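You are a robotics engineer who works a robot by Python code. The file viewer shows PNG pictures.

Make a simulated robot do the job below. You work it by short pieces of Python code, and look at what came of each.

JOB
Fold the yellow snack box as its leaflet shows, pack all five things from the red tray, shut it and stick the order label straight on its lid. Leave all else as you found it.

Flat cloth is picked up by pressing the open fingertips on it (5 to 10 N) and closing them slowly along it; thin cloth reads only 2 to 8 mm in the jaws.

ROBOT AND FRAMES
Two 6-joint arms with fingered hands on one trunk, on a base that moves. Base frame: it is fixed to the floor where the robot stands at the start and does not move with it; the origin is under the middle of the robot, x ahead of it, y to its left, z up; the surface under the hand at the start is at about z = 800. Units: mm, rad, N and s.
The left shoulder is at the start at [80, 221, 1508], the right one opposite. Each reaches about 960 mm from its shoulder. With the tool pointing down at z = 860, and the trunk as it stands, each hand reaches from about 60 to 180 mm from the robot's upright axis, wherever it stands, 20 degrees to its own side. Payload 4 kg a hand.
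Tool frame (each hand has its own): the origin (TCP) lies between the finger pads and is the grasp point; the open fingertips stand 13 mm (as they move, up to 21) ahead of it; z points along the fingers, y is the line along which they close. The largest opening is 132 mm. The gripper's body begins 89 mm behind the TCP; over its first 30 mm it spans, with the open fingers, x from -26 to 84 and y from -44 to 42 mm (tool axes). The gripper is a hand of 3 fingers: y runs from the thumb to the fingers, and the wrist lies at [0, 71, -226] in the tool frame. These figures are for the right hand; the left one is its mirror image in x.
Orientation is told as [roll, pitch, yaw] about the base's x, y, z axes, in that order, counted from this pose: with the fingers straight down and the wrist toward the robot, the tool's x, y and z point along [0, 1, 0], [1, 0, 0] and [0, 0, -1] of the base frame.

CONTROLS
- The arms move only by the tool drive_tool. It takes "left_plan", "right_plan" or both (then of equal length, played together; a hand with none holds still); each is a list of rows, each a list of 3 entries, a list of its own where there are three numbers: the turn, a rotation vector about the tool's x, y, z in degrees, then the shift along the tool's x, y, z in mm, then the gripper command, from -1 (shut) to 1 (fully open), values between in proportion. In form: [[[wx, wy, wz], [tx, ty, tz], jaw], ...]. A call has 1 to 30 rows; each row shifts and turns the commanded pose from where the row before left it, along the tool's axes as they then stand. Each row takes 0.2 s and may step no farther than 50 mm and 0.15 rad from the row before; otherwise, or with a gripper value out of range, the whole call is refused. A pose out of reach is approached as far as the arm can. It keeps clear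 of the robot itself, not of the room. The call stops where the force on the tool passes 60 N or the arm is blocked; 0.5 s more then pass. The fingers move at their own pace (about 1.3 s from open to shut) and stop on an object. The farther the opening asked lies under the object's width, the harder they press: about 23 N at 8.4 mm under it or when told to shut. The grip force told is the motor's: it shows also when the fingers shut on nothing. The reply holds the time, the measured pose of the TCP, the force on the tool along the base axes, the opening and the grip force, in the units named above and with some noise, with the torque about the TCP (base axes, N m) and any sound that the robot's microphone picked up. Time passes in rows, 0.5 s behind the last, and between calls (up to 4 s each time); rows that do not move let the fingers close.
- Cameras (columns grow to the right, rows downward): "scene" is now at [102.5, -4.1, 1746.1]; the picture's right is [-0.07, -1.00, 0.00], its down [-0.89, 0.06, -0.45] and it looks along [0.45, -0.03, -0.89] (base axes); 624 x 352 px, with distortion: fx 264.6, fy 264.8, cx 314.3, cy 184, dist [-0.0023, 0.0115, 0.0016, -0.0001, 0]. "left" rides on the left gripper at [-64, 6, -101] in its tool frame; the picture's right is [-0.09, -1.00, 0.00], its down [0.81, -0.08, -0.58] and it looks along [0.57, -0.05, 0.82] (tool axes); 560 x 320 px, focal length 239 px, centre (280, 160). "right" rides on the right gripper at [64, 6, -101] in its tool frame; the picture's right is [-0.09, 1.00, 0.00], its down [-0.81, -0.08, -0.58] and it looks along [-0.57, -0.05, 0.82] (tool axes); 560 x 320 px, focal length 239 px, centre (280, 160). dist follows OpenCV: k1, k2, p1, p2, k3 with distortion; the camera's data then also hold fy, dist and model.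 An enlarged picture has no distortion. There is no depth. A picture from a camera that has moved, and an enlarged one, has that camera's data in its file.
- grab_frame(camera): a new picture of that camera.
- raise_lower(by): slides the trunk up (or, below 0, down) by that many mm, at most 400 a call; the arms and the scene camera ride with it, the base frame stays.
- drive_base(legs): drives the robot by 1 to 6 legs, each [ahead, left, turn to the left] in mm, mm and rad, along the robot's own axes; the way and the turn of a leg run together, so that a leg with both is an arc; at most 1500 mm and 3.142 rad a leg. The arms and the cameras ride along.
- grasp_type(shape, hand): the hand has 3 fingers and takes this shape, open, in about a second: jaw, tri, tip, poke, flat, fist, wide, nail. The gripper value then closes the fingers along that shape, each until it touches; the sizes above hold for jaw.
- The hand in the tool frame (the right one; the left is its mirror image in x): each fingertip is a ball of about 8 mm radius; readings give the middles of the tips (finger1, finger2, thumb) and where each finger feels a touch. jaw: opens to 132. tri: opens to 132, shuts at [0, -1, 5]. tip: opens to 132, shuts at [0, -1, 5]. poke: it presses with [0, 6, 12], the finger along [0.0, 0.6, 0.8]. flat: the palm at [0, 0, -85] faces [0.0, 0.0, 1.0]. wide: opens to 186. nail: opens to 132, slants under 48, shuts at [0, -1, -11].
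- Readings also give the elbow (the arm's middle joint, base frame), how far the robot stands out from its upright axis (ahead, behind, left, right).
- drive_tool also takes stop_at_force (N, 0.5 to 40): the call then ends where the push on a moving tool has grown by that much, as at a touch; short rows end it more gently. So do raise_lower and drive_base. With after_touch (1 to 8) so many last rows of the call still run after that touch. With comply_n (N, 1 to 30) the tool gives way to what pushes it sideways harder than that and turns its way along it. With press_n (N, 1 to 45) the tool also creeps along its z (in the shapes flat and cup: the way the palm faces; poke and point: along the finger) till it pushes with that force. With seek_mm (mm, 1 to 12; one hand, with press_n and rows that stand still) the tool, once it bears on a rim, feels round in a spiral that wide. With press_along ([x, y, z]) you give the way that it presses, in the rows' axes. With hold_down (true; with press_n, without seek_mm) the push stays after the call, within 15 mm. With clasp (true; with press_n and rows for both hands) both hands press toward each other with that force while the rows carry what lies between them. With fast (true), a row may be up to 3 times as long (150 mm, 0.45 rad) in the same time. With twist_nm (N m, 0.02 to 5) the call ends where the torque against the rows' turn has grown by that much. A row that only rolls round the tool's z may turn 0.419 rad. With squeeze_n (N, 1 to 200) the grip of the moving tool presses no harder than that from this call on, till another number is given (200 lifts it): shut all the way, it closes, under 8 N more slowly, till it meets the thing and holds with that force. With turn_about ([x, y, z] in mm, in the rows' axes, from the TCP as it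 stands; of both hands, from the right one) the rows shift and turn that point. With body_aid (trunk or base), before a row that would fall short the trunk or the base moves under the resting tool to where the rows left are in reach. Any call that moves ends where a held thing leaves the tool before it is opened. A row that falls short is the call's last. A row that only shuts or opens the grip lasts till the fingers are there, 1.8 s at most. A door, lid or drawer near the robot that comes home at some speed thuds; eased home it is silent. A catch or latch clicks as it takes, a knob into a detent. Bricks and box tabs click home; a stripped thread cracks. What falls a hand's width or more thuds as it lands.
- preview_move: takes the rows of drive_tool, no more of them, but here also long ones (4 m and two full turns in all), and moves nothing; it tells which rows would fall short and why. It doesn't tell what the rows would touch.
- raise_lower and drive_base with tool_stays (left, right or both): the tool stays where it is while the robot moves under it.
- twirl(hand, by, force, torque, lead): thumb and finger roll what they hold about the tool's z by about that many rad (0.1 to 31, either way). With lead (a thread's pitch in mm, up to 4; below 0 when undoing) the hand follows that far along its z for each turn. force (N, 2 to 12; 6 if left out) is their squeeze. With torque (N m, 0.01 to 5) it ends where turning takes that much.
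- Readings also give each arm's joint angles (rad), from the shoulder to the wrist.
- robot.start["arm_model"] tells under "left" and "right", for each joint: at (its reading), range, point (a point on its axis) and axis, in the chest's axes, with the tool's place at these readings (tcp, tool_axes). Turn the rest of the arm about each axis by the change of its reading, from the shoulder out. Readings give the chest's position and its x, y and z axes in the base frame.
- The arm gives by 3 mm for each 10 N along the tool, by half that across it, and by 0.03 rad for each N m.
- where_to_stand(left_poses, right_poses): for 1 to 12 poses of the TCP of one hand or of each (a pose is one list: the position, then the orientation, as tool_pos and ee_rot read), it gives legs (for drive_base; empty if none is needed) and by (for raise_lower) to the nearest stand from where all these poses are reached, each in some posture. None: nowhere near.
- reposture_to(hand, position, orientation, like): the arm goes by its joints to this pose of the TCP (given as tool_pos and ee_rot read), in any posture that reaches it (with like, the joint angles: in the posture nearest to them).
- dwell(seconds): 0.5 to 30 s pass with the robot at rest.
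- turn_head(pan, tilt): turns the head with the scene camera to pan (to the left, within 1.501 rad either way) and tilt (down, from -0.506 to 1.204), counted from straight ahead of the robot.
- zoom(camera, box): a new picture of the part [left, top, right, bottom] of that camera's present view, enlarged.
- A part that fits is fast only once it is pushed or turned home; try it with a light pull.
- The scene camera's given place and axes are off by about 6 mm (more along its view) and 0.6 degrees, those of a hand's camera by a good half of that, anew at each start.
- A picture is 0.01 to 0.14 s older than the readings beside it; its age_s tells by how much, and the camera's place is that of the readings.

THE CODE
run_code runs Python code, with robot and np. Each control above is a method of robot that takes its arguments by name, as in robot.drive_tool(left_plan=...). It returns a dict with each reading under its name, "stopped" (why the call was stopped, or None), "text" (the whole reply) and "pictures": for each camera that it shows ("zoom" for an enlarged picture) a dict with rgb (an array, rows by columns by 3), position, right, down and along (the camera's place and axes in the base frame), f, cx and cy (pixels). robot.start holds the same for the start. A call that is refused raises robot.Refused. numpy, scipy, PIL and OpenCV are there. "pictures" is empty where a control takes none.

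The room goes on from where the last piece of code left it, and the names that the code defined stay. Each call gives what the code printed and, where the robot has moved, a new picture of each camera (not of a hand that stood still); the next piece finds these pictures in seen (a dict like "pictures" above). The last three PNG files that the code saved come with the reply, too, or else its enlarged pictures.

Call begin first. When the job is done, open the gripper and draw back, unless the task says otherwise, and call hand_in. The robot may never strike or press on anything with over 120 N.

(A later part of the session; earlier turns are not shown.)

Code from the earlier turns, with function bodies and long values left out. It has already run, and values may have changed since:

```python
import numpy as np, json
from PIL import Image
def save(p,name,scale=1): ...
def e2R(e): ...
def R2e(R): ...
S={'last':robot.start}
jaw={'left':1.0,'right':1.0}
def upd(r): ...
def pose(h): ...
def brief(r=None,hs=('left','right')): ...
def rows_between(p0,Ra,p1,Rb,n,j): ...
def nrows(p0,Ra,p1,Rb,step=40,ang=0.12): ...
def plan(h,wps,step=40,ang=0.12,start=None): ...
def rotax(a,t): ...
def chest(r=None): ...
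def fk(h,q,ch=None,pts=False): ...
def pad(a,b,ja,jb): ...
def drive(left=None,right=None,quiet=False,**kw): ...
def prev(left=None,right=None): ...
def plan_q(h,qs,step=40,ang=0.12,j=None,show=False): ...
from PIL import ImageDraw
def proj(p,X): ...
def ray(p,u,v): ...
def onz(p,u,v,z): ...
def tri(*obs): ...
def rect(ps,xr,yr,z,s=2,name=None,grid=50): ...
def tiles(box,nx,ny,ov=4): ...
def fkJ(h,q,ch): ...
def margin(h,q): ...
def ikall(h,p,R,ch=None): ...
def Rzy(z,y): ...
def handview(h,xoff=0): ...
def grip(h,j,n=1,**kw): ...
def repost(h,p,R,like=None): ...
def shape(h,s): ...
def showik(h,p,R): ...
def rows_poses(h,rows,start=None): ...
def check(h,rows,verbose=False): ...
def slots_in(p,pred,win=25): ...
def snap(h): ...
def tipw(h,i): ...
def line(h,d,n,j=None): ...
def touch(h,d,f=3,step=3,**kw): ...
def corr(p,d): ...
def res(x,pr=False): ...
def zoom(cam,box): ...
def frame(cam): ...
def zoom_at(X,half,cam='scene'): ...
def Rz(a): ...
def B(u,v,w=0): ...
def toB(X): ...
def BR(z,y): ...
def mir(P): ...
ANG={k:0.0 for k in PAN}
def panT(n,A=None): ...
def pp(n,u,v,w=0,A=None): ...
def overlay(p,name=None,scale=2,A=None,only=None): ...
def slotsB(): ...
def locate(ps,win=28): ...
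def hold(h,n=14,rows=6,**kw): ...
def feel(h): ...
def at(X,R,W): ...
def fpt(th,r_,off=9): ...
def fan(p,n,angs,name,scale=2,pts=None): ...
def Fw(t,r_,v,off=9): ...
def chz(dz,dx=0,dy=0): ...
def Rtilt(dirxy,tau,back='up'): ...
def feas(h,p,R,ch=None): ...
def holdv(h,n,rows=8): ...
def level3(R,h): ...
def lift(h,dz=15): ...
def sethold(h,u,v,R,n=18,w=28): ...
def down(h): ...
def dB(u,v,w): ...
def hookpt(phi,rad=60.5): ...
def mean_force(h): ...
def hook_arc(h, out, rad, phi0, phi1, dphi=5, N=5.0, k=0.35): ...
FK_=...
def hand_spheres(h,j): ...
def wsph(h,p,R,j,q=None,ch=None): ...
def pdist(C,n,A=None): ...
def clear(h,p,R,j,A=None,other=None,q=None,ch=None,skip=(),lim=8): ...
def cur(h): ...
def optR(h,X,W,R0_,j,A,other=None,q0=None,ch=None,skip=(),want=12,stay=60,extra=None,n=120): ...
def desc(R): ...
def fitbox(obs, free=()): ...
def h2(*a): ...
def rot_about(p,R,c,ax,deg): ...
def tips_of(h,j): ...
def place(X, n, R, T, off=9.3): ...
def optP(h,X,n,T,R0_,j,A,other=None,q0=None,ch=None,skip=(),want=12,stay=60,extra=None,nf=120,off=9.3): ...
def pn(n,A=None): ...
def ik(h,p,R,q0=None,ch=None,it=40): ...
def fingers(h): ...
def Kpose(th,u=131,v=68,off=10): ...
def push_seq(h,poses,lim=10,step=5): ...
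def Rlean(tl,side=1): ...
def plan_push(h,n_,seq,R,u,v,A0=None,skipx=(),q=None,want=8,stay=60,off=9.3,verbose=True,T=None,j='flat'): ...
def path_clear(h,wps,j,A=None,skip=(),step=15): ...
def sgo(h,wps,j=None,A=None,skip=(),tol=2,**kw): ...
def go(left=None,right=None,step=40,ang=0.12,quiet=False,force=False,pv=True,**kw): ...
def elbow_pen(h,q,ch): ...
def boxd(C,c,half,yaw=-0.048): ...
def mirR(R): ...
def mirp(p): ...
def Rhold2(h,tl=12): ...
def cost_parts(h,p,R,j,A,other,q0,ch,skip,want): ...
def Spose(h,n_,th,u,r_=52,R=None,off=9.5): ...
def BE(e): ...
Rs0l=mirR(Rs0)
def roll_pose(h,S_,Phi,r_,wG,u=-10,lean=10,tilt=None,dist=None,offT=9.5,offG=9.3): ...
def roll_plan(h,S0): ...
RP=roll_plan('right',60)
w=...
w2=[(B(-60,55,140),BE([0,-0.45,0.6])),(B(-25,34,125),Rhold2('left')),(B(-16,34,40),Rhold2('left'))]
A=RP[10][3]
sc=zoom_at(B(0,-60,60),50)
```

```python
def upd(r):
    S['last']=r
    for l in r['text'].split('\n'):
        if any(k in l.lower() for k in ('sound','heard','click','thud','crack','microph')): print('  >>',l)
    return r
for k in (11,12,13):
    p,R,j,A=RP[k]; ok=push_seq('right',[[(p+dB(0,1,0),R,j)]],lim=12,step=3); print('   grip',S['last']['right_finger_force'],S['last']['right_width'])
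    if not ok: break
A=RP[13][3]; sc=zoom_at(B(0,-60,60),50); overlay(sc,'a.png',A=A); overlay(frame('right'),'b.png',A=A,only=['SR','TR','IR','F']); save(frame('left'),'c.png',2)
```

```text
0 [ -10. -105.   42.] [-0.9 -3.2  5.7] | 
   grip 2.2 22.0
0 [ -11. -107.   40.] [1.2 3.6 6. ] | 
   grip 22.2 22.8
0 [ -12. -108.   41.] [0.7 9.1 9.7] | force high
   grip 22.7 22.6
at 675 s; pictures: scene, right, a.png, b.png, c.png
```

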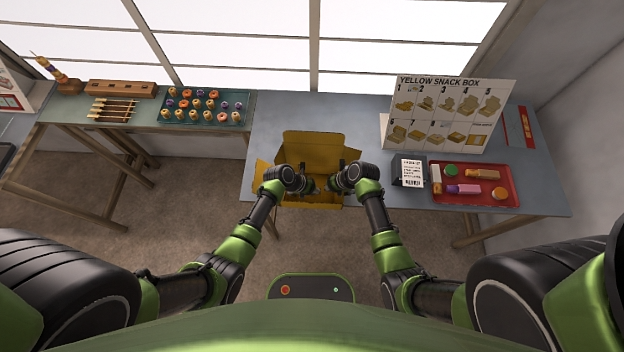

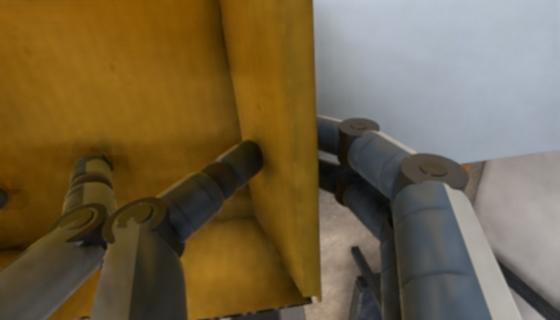

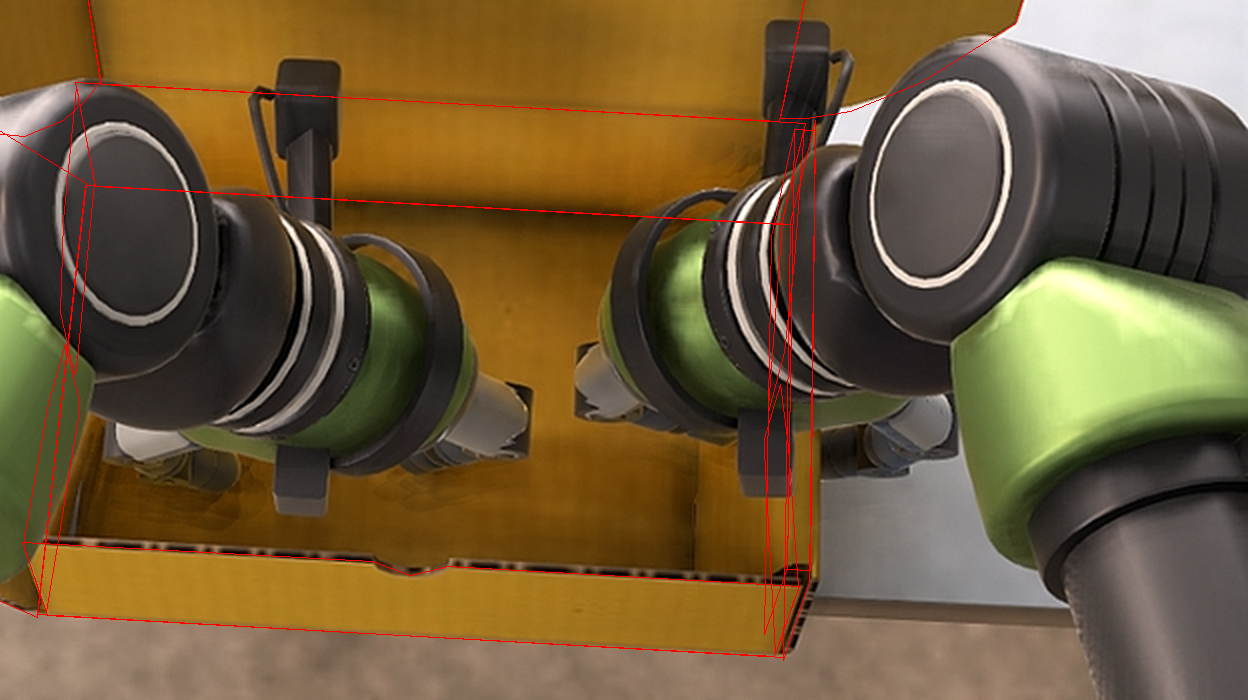

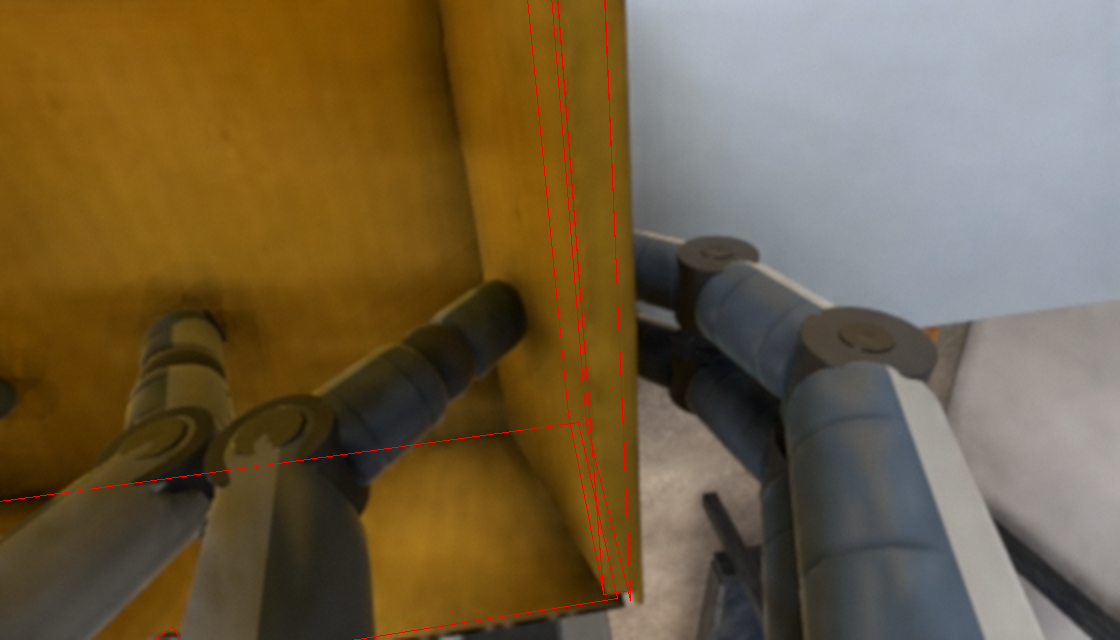

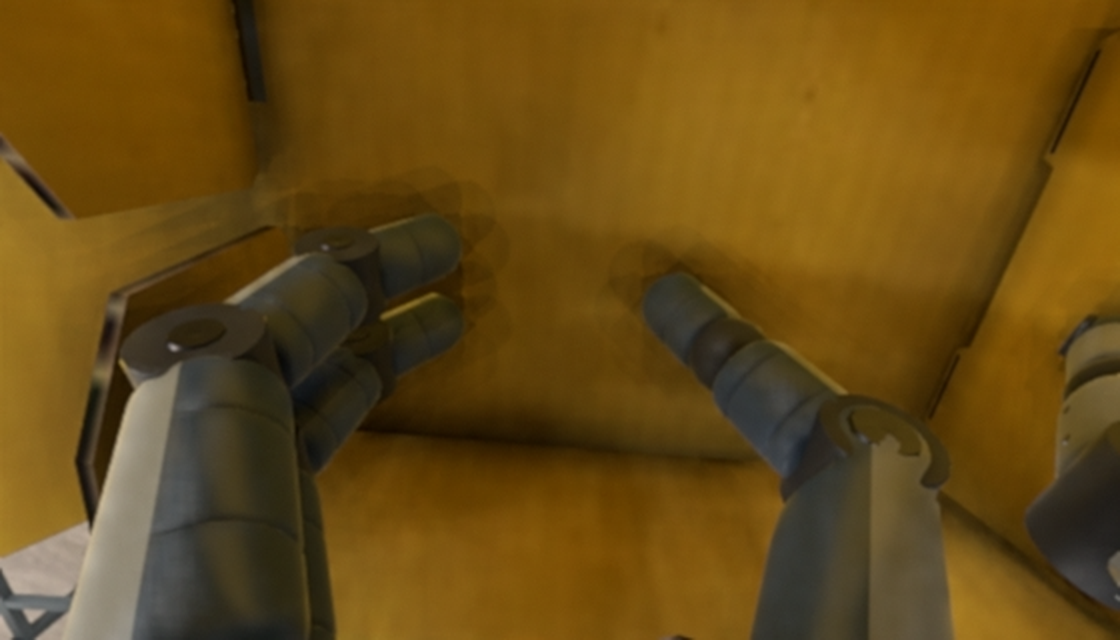

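```python
def st(h): r=S['last']; print(np.round(toB(pose(h)[0]),1),'F',np.round(mean_force(h),1),'w',r[h+'_width'],'gf',r[h+'_finger_force'])
def turn(h,axis,deg,n=2,shift=(0,0,0),wait=3):
    p,R=pose(h); w=R.T@(np.array(axis,float)*deg/n); t=R.T@np.array(shift,float)/n
    return drive(**{h:[[w.tolist(),t.tolist(),float(jaw[h])]]*n+line(h,[0,0,0],wait)},quiet=True)
turn('right',[1,0,0],0,2,dB(0,2.5,3)); st('right')
for k in range(3):
    turn('right',dB(1,0,0),3.5,2,dB(0,0,0.7)); st('right')
    if S['last']['right_width']<12: break
save(frame('left'),'c.png',2); overlay(frame('right'),'b.png',A=A,only=['SR','TR','IR','F'])
```

```text
[ -11.6 -107.8   41.1] F [0.2 5.4 3.6] w 22.0 gf 22.3
[ -10.8 -107.9   40.4] F [0.6 2.5 2.2] w 21.8 gf 23.0
[ -11.4 -108.1   40.8] F [0.9 0.3 2.5] w 20.1 gf 23.2
[ -10.7 -110.6   41.1] F [-0.6 -2.2  0.2] w 18.1 gf 22.7
at 681 s; pictures: scene, right, c.png, b.png
```

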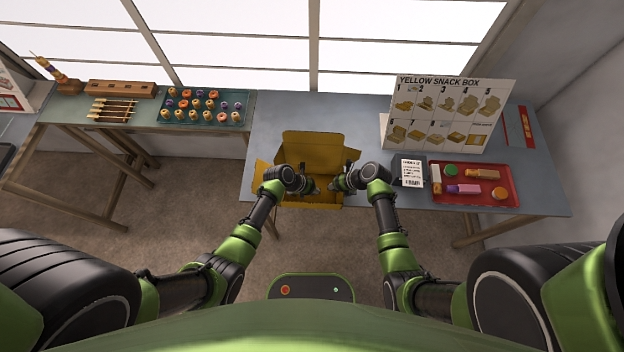

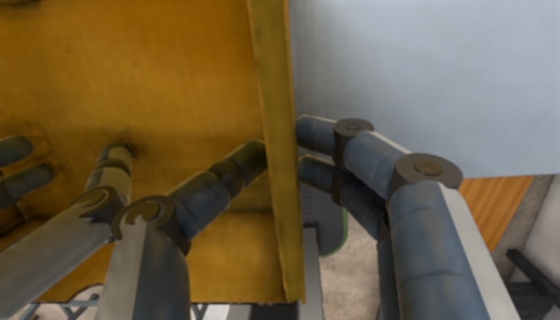

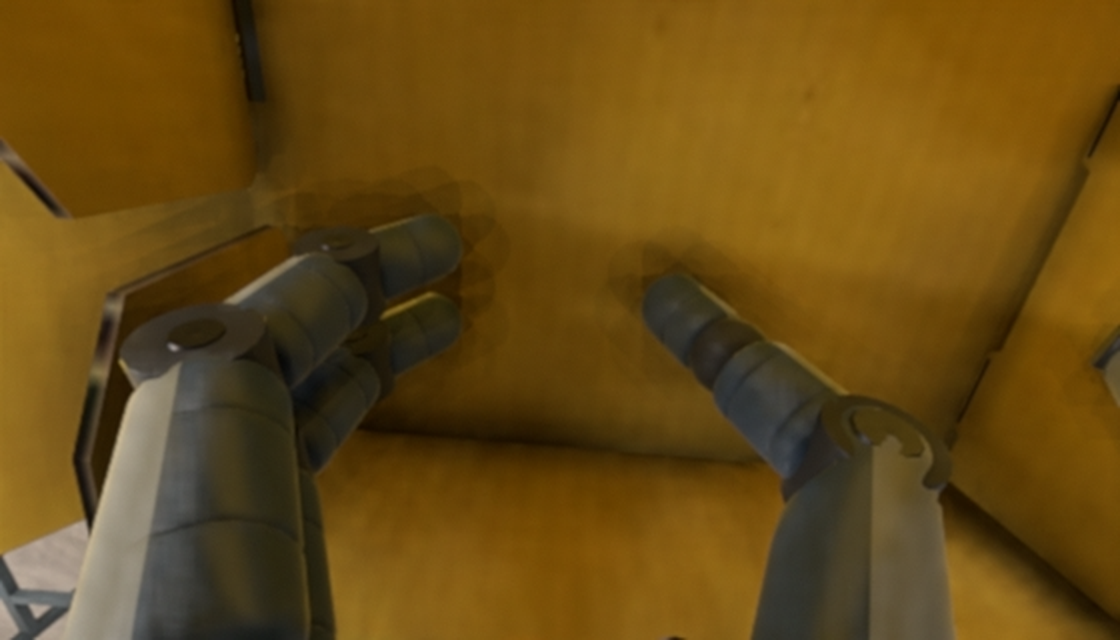

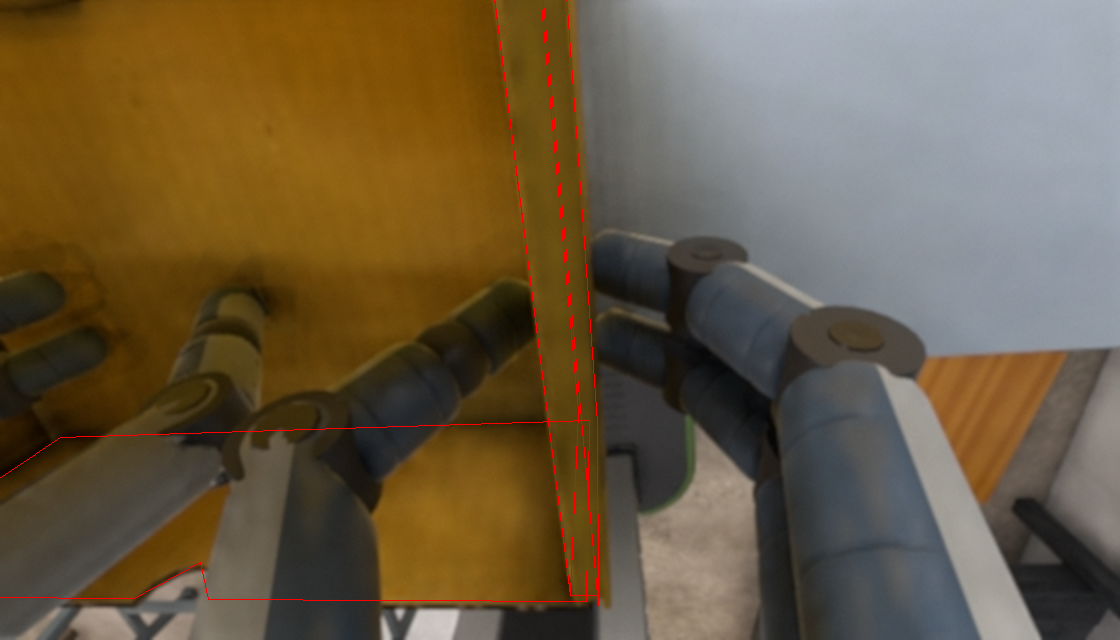

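```python
r=grip('right',-1)
for k in range(5):
    F=mean_force('right'); sh=np.clip(np.array([0,0.35*F[1]-0.5,0.35*F[2]+0.3]),-2,2)
    turn('right',dB(1,0,0),3.0,2,sh); st('right')
    if S['last']['right_width']<9: break
save(frame('left'),'c.png',2); overlay(frame('right'),'b.png',A=A,only=['SR','TR','IR','F'])
```

```text
[ -11.5 -111.8   40.1] F [ 0.5 -3.1 -0.2] w 17.0 gf 22.6
[ -10.  -112.9   41.3] F [-0.2 -1.6 -0. ] w 13.0 gf 16.4
[  -9.4 -113.6   42. ] F [-1.8  0.1 -0.2] w 11.2 gf 23.3
[  -9.5 -114.2   42.1] F [-0.7  0.2 -0. ] w 10.3 gf 15.5
[ -10.5 -114.7   41.9] F [ 0.2 -0.1  0. ] w 10.3 gf 22.9
at 689 s; pictures: scene, right, c.png, b.png
```

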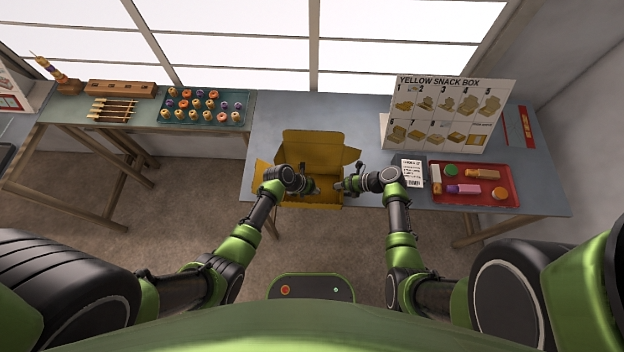

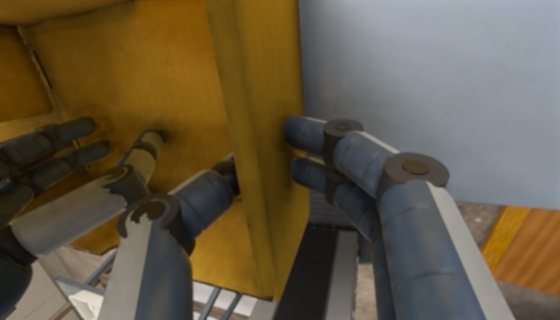

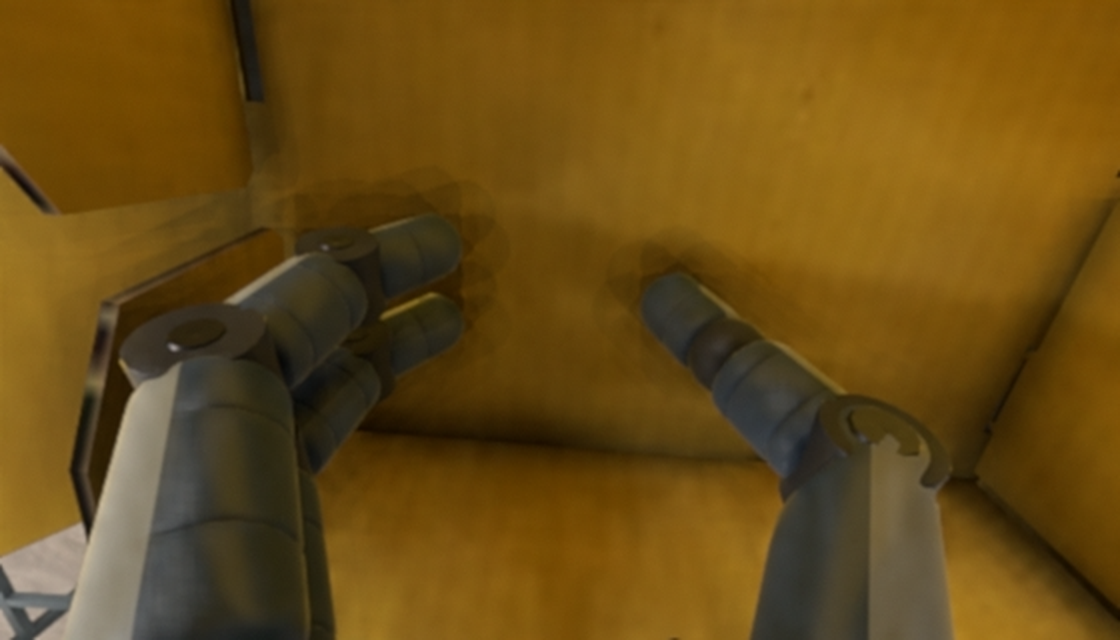

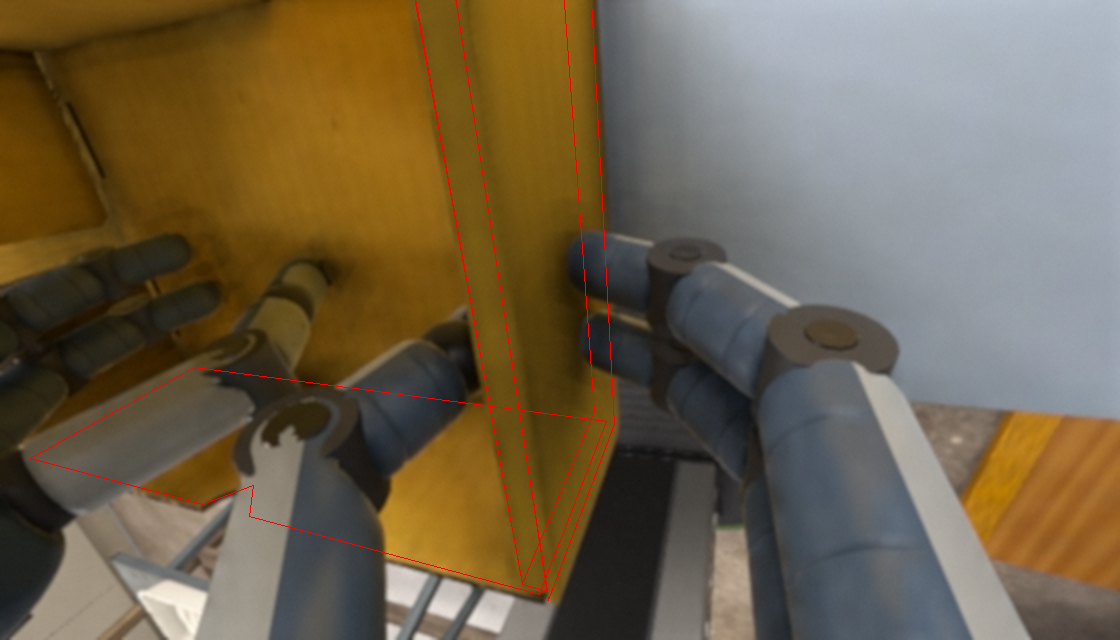

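```python
for k in range(5):
    F=mean_force('right'); sh=np.clip(np.array([0,0.35*(F[1]+2.5),0.35*(F[2]-2)]),-1.5,1.5)
    turn('right',dB(1,0,0),-3.5,2,sh); st('right')
zl=zoom('left',[420,20,560,260]); save(zl,'c.png',2); overlay(frame('right'),'b.png',A=A,only=['SR','TR','IR','F'])
```

```text
[ -10.6 -114.3   42.1] F [0.1 0.6 0.3] w 11.0 gf 16.1
[ -11.7 -114.1   41.7] F [ 0.6 -0.5  2.5] w 10.7 gf 22.5
[ -10.  -113.5   41.7] F [ 0.  -1.6  3.1] w 10.4 gf 23.5
[  -9.9 -113.    41.9] F [-0.4 -1.8  0.6] w 10.6 gf 16.7
[ -11.3 -111.8   41.6] F [ 0.3 -1.   1.7] w 10.7 gf 21.1
at 695 s; pictures: scene, right, c.png, b.png
```

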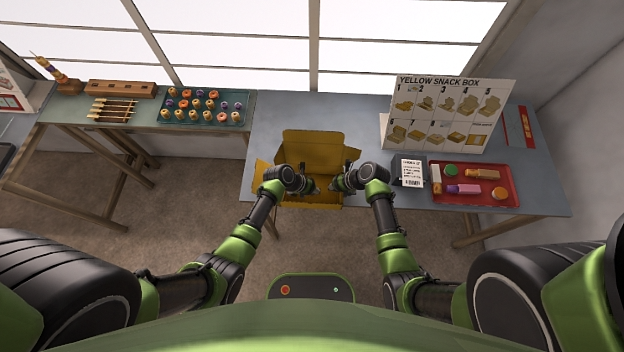

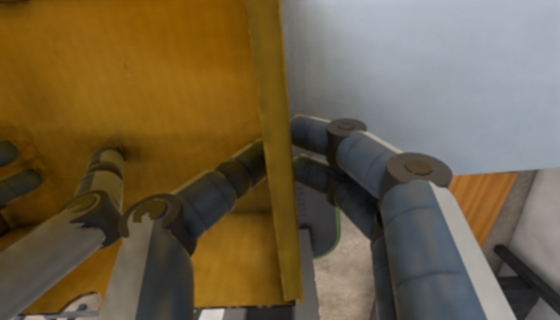

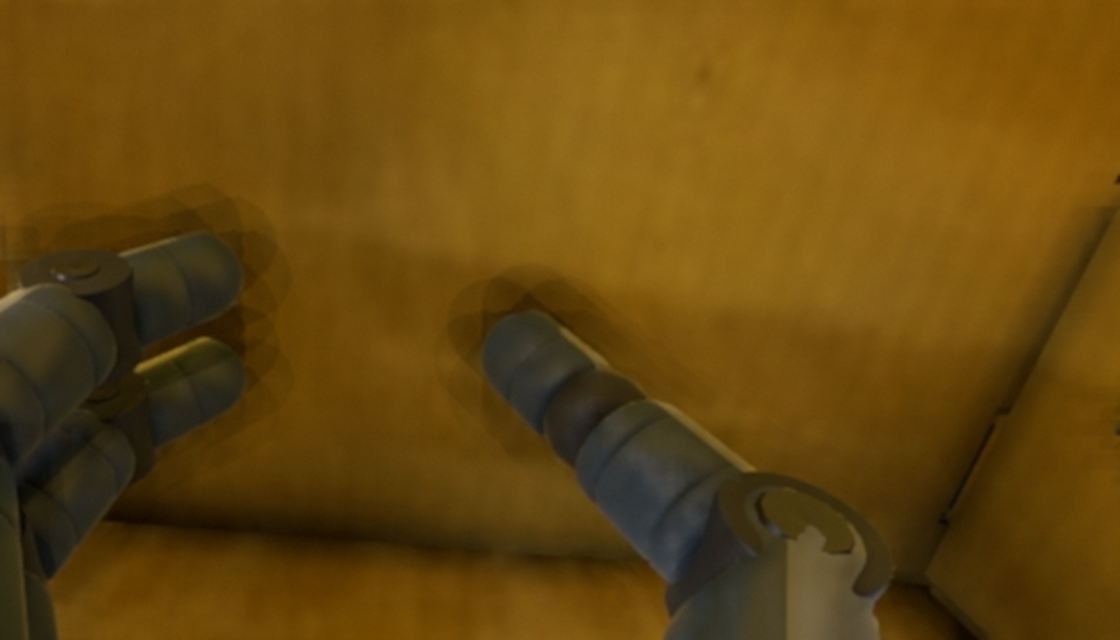

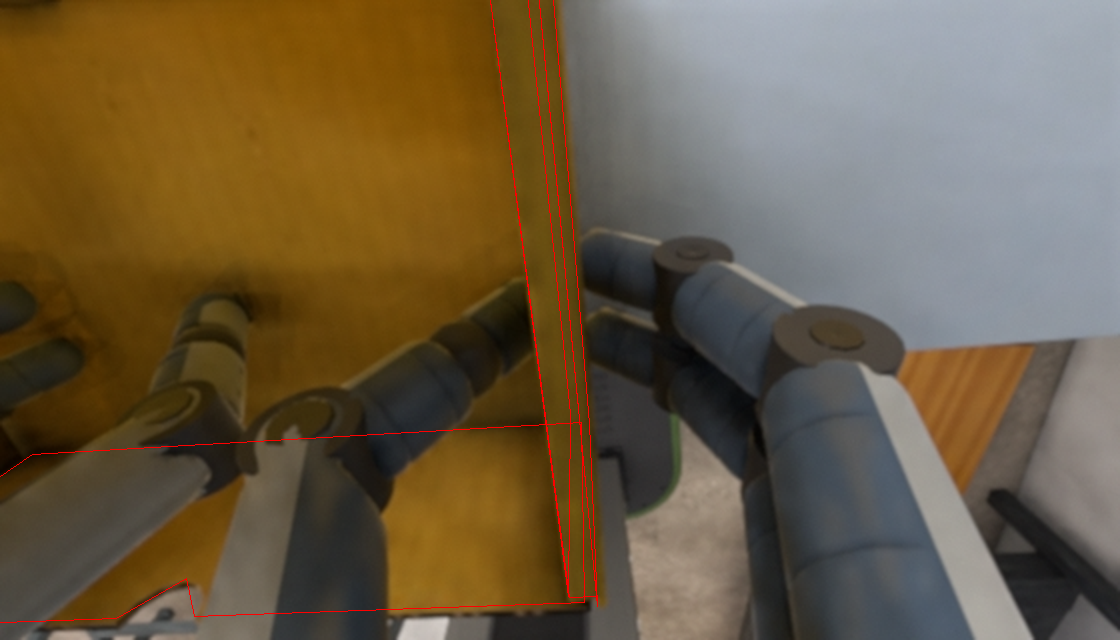

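```python
def marks(p,pts,name,scale=2,gain=1.8):
    I=Image.fromarray(np.clip(np.asarray(p['rgb']).astype(float)*gain,0,255).astype(np.uint8)); I=I.resize((int(I.width*scale),int(I.height*scale)),Image.LANCZOS); D=ImageDraw.Draw(I)
    for P in pts:
        uv=proj(p,np.array(P))*scale; D.line([tuple(x) for x in uv],fill=(255,0,0),width=1)
    I.save(name)
def slot(u,v): return [B(u+a,v+b,1.2) for a,b in ((-15,-2),(15,-2),(15,2),(-15,2),(-15,-2))]
zl=zoom('left',[440,140,560,250]); marks(zl,[slot(-39,-110),[B(-73,-100,1.2),B(-60,-100,1.2)]],'a.png')
zl2=zoom('left',[90,0,190,70]); marks(zl2,[slot(39,110)],'b.png')
```

```text
at 695 s; pictures: a.png, b.png
```

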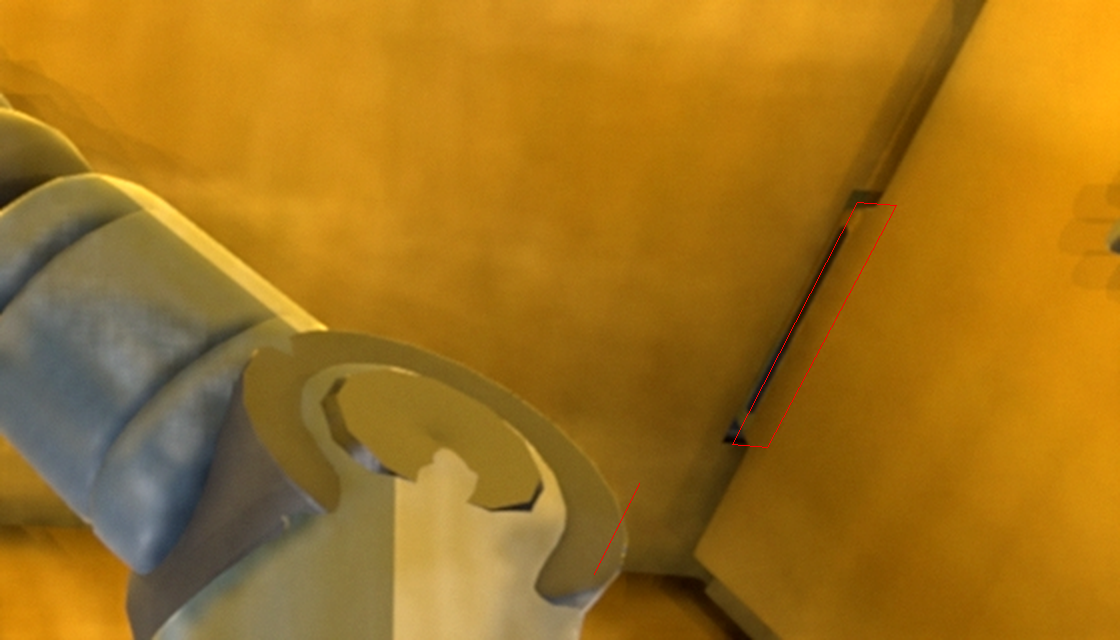

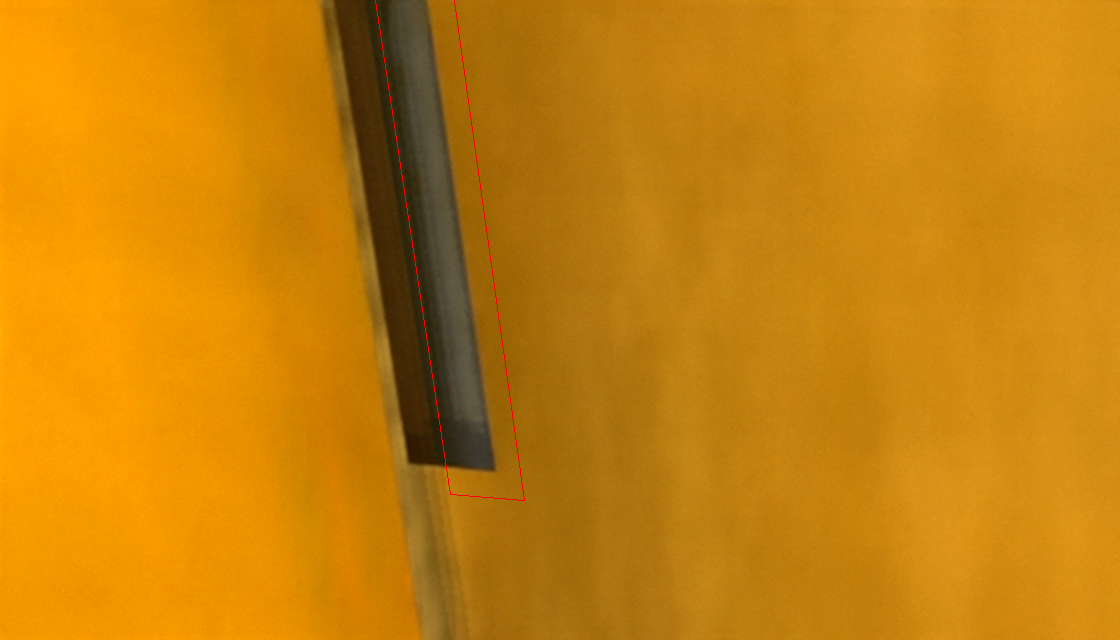

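```python
for j in (-0.8,-0.7,-0.55):
    r=grip('right',j,n=4); st('right'); print(feel('right'))
zl=zoom('left',[440,140,560,250]); marks(zl,[slot(-39,-110),[B(-73,-100,1.2),B(-60,-100,1.2)]],'a.png')
overlay(frame('right'),'b.png',A=A,only=['SR','TR','IR','F'])
```

```text
>> heard: click, click
[ -11.5 -111.8   41.3] F [ 0.5 -0.6  1.3] w 14.4 gf 0.1
['right_touch: [[10.7, 5.6, 4.1], [-11.8, 5.6, 4.8], [0.0, -3.5, 2.2]]']
[ -11.4 -111.6   41.1] F [-0.1 -0.3  0.2] w 20.3 gf 0.1
[]
[ -11.4 -111.6   41.1] F [ 0.2  0.  -0.1] w 30.4 gf 0.0
[]
at 699 s; pictures: scene, right, a.png, b.png
```

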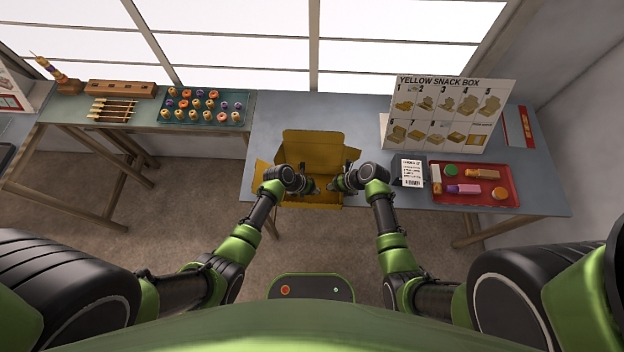

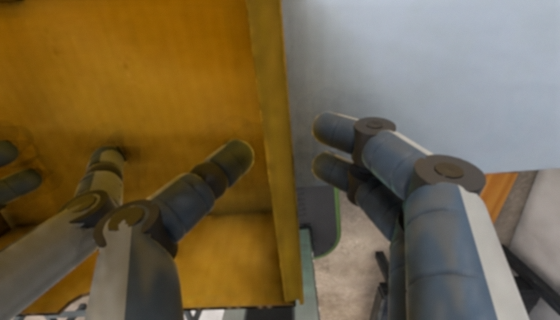

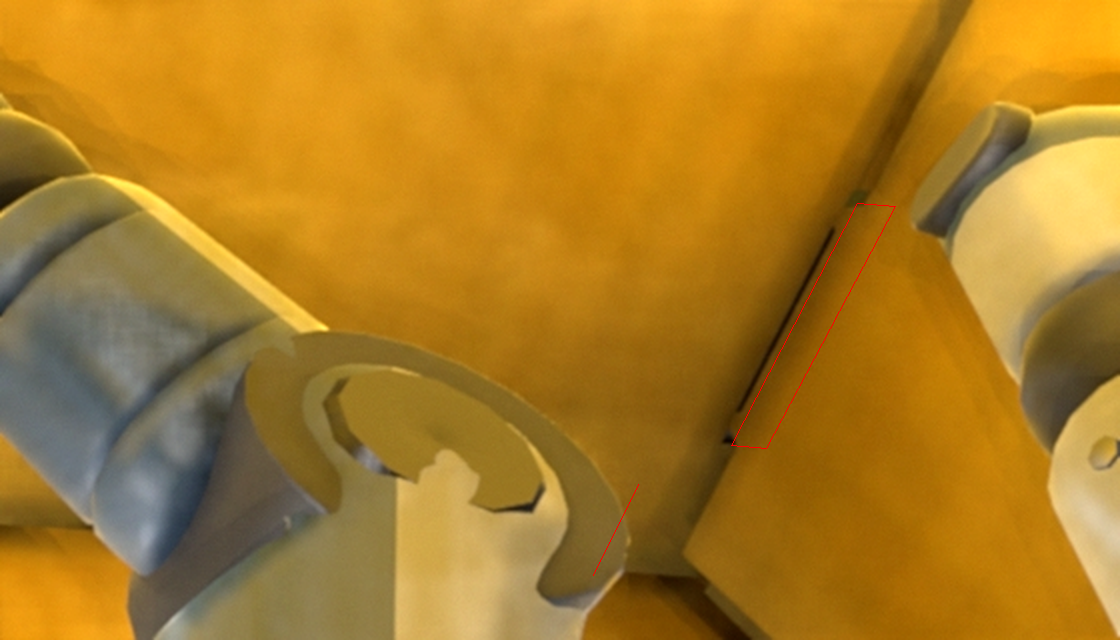

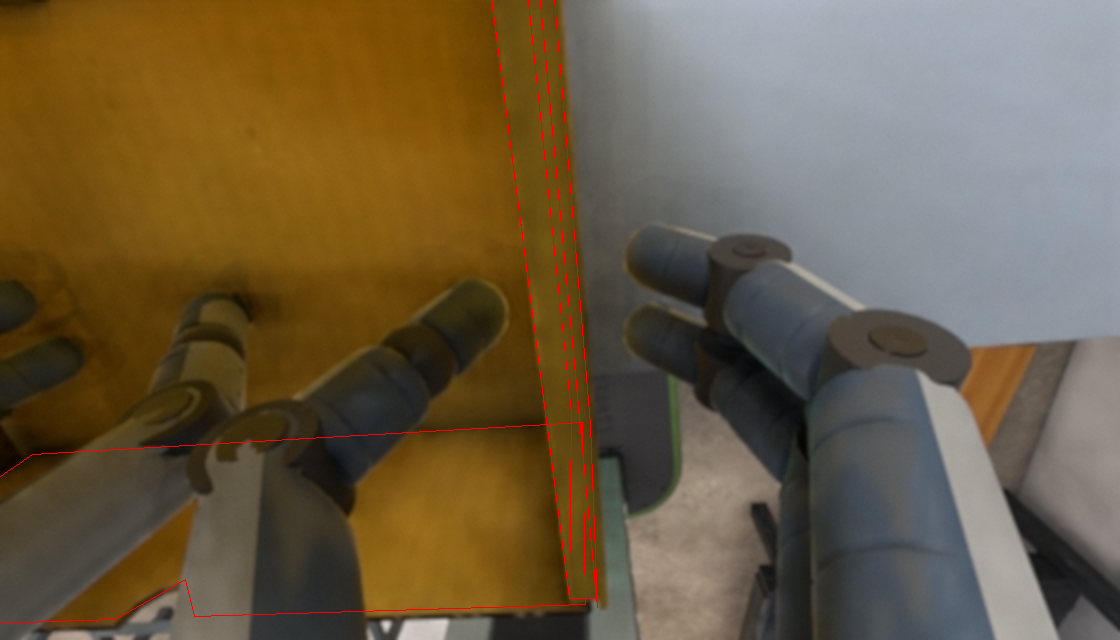

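```python
ANG.update(SR=90,TR=90,IR=90,eFR=90,eKR=90)
go(right=[(pose('right')[0]+[0,0,85],None)],step=15,quiet=True)
lift('left',20)
w=[(B(-25,34,125),None),(B(-60,110,150),BE([0,-0.45,0.6])),(B(-80,130,150),Rs0l)]
print(path_clear('left',w,-0.3)); sgo('left',w,j=-0.3,quiet=True)
r=shape('left','flat'); print(r['left_fingertips'])
w=[(B(-25,-60,125),Rhold2('right'),-0.3),(B(-20,-33,110),Rhold2('right')),(B(-16,-33,40),Rhold2('right'))]
print(path_clear('right',w,-0.3)); sgo('right',w,j=-0.3,quiet=True)
r=sethold('right',-16,-33,Rhold2('right'),n=24,w=26)
sc=zoom_at(B(20,30,80),75); overlay(sc,'a.png')
```

```text
{}
[[-12.1, 24.0, 15.5], [11.9, 24.9, 16.3], [0.2, 21.8, 2.5]]
{}
t 715.4 stopped None
  right [505.1, 188.1, 819.1] [0.199, -0.039, -1.631] F [-3.3, -3.5, 23.4] w 45.5 gf 0.1
['right_touch: [-, [-15.9, 29.9, 13.8], [-5.1, -34.1, 14.5]]']
at 715 s; pictures: scene, right, left, a.png
```

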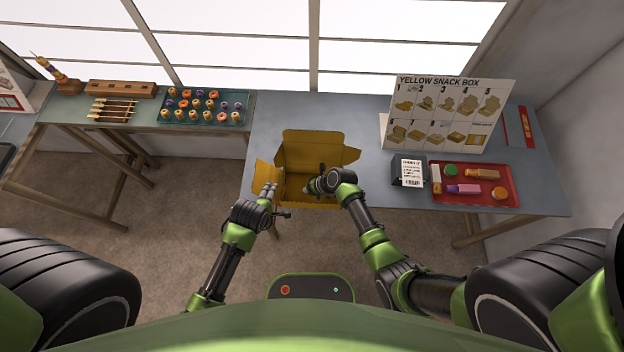

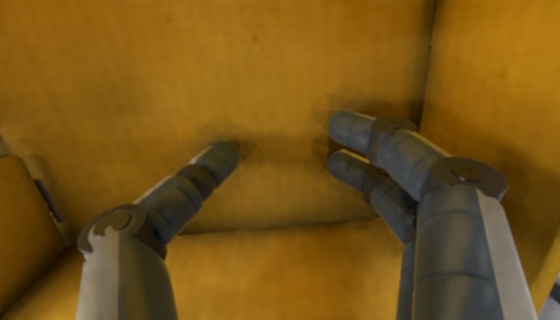

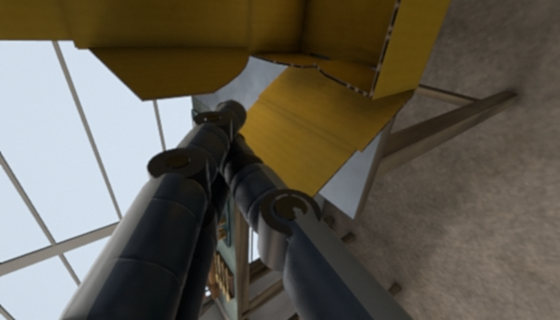

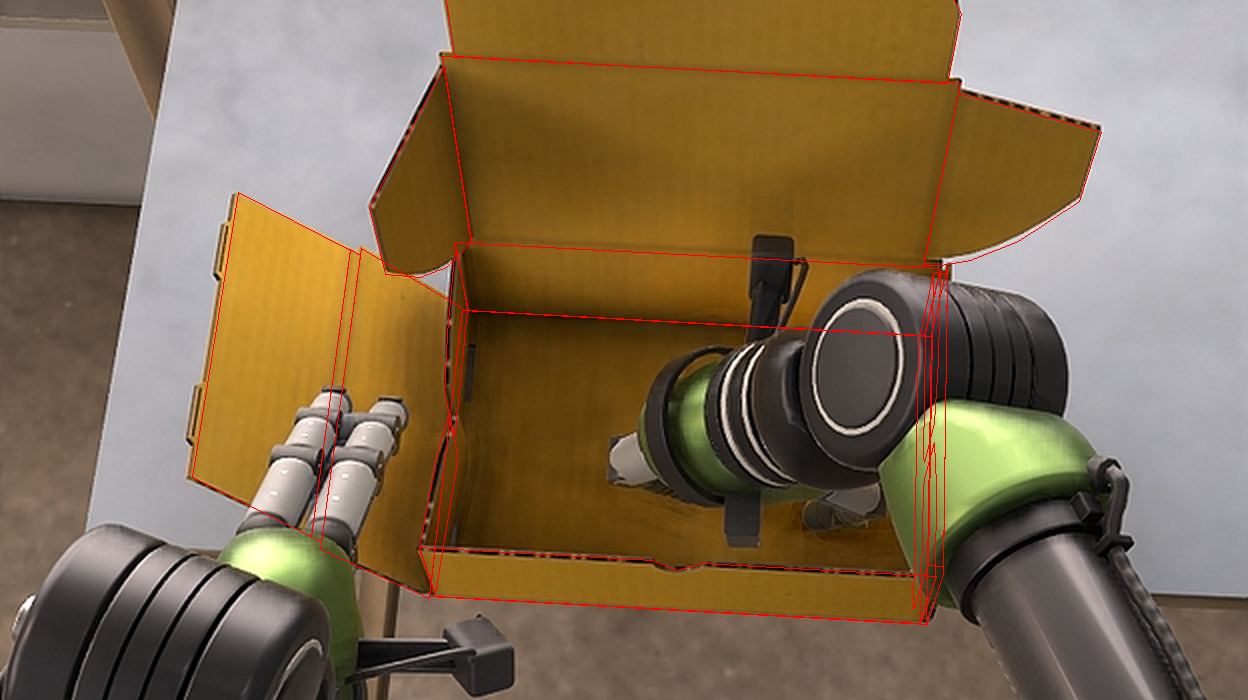

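```python
def plan_push2(h,n_,seq,R,u,v,side=1,skipx=(),q=None,want=8,stay=60,off=9.3,T=None,j='flat',verbose=True):
    oth=cur('right' if h=='left' else 'left'); out=[]; T=fingers(h) if T is None else T
    for k,a in enumerate(seq):
        A=dict(ANG); A.update(a); X=pp(n_,u[k] if np.ndim(u) else u,v[k] if np.ndim(v) else v,0,A)
        p,R,q,e,c=optP(h,X,side*pn(n_,A),T,R,j,A,oth,q,skip=[(n_,['ftip','f2','ttip'])]+list(skipx),want=want,stay=stay,off=off); out.append((p,R))
        if verbose: print(a,np.round(toB(p)),desc(R),np.round(q,2),round(e,1),round(c),clear(h,p,R,j,A,oth,q)[1])
    return out
seq=[dict(dL=80),dict(dL=62),dict(dL=42,lid=-7),dict(dL=22,lid=-16),dict(dL=2,lid=-24,K=88),dict(dL=-15,lid=-30,K=87),dict(dL=-28,lid=-33,K=87)]
DU=plan_push2('left','dL',seq,BR([0.82,0.1,-0.56],[0.56,0,0.82]),212,147,side=1,off=10)
w=[(DU[0][0]+dB(-50,0,15),DU[0][1]),DU[0]]
print(path_clear('left',w,'flat'))
```

```text
{'dL': 80} [  8.  95. 126.] z[ 0.88  0.03 -0.48] y[ 0.48 -0.15  0.86] [-0.49 -0.19  0.    1.7  -0.28 -1.23  0.42] 0.0 3 {'dL': (-0.2, 'ftip')}
{'dL': 62} [  7. 110. 126.] z[ 0.88  0.03 -0.48] y[ 0.48 -0.15  0.86] [-0.44 -0.21  0.    1.72 -0.26 -1.22  0.37] 0.0 0 {'dL': (-0.1, 'ftip')}
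{'dL': 42, 'lid': -7} [ 17. 128. 128.] z[ 0.88  0.03 -0.48] y[ 0.48 -0.15  0.86] [-0.38 -0.2   0.    1.72 -0.24 -1.21  0.3 ] 0.0 0 {'dL': (0.0, 'ftip')}
{'dL': 22, 'lid': -16} [ 41. 142. 129.] z[ 0.88  0.03 -0.48] y[ 0.48 -0.15  0.86] [-0.31 -0.15  0.    1.67 -0.22 -1.2   0.23] 0.0 0 {'dL': (0.0, 'ftip')}
{'dL': 2, 'lid': -24, 'K': 88} [ 71. 150. 122.] z[ 0.88  0.03 -0.48] y[ 0.48 -0.15  0.86] [-0.27 -0.08  0.    1.58 -0.21 -1.17  0.19] 0.0 0 {'dL': (0.0, 'ftip')}
{'dL': -15, 'lid': -30, 'K': 87} [ 87. 153. 114.] z[ 0.88  0.03 -0.48] y[ 0.48 -0.15  0.86] [-0.25 -0.03  0.    1.51 -0.21 -1.14  0.18] 0.0 0 {'dL': (0.3, 'ftip')}
{'dL': -28, 'lid': -33, 'K': 87} [ 97. 153. 107.] z[ 0.88  0.03 -0.48] y[ 0.48 -0.15  0.86] [-0.25 -0.    0.    1.46 -0.21 -1.12  0.18] 0.0 0 {'dL': (0.3, 'ftip')}
{}
at 715 s; pictures: none, as the robot has not moved
```

```python
sgo('left',w,step=20,quiet=True)
ok=push_seq('left',[[DU[1],DU[2]],[DU[3]],[DU[4]],[DU[5]],[DU[6]]],lim=7)
A=dict(ANG); A.update(seq[-1]); sc=zoom_at(B(50,50,100),70); overlay(sc,'a.png',A=A)
go(left=[DU[4],(DU[3][0]+dB(-45,0,30),None)],step=8,quiet=True); upd(robot.dwell(seconds=1))
ANG.update(dL=5,lid=-10); sc=zoom_at(B(50,50,100),70); overlay(sc,'b.png'); zl=frame('left'); overlay(zl,'c.png',only=['lid','dL','K'])
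```

```text
0 [ 18. 128. 128.] [-0.6 -0.6 -0.2] | 1 [ 42. 142. 129.] [-0.7 -0.2  0.3] | 2 [ 71. 151. 120.] [-1.8  0.2  0.3] | 3 [ 87. 152. 115.] [-2.4  1.2  1.1] | 4 [ 96. 154. 107.] [-1.5  1.2  1.4] |
at 734 s; pictures: scene, left, a.png, b.png, c.png
```

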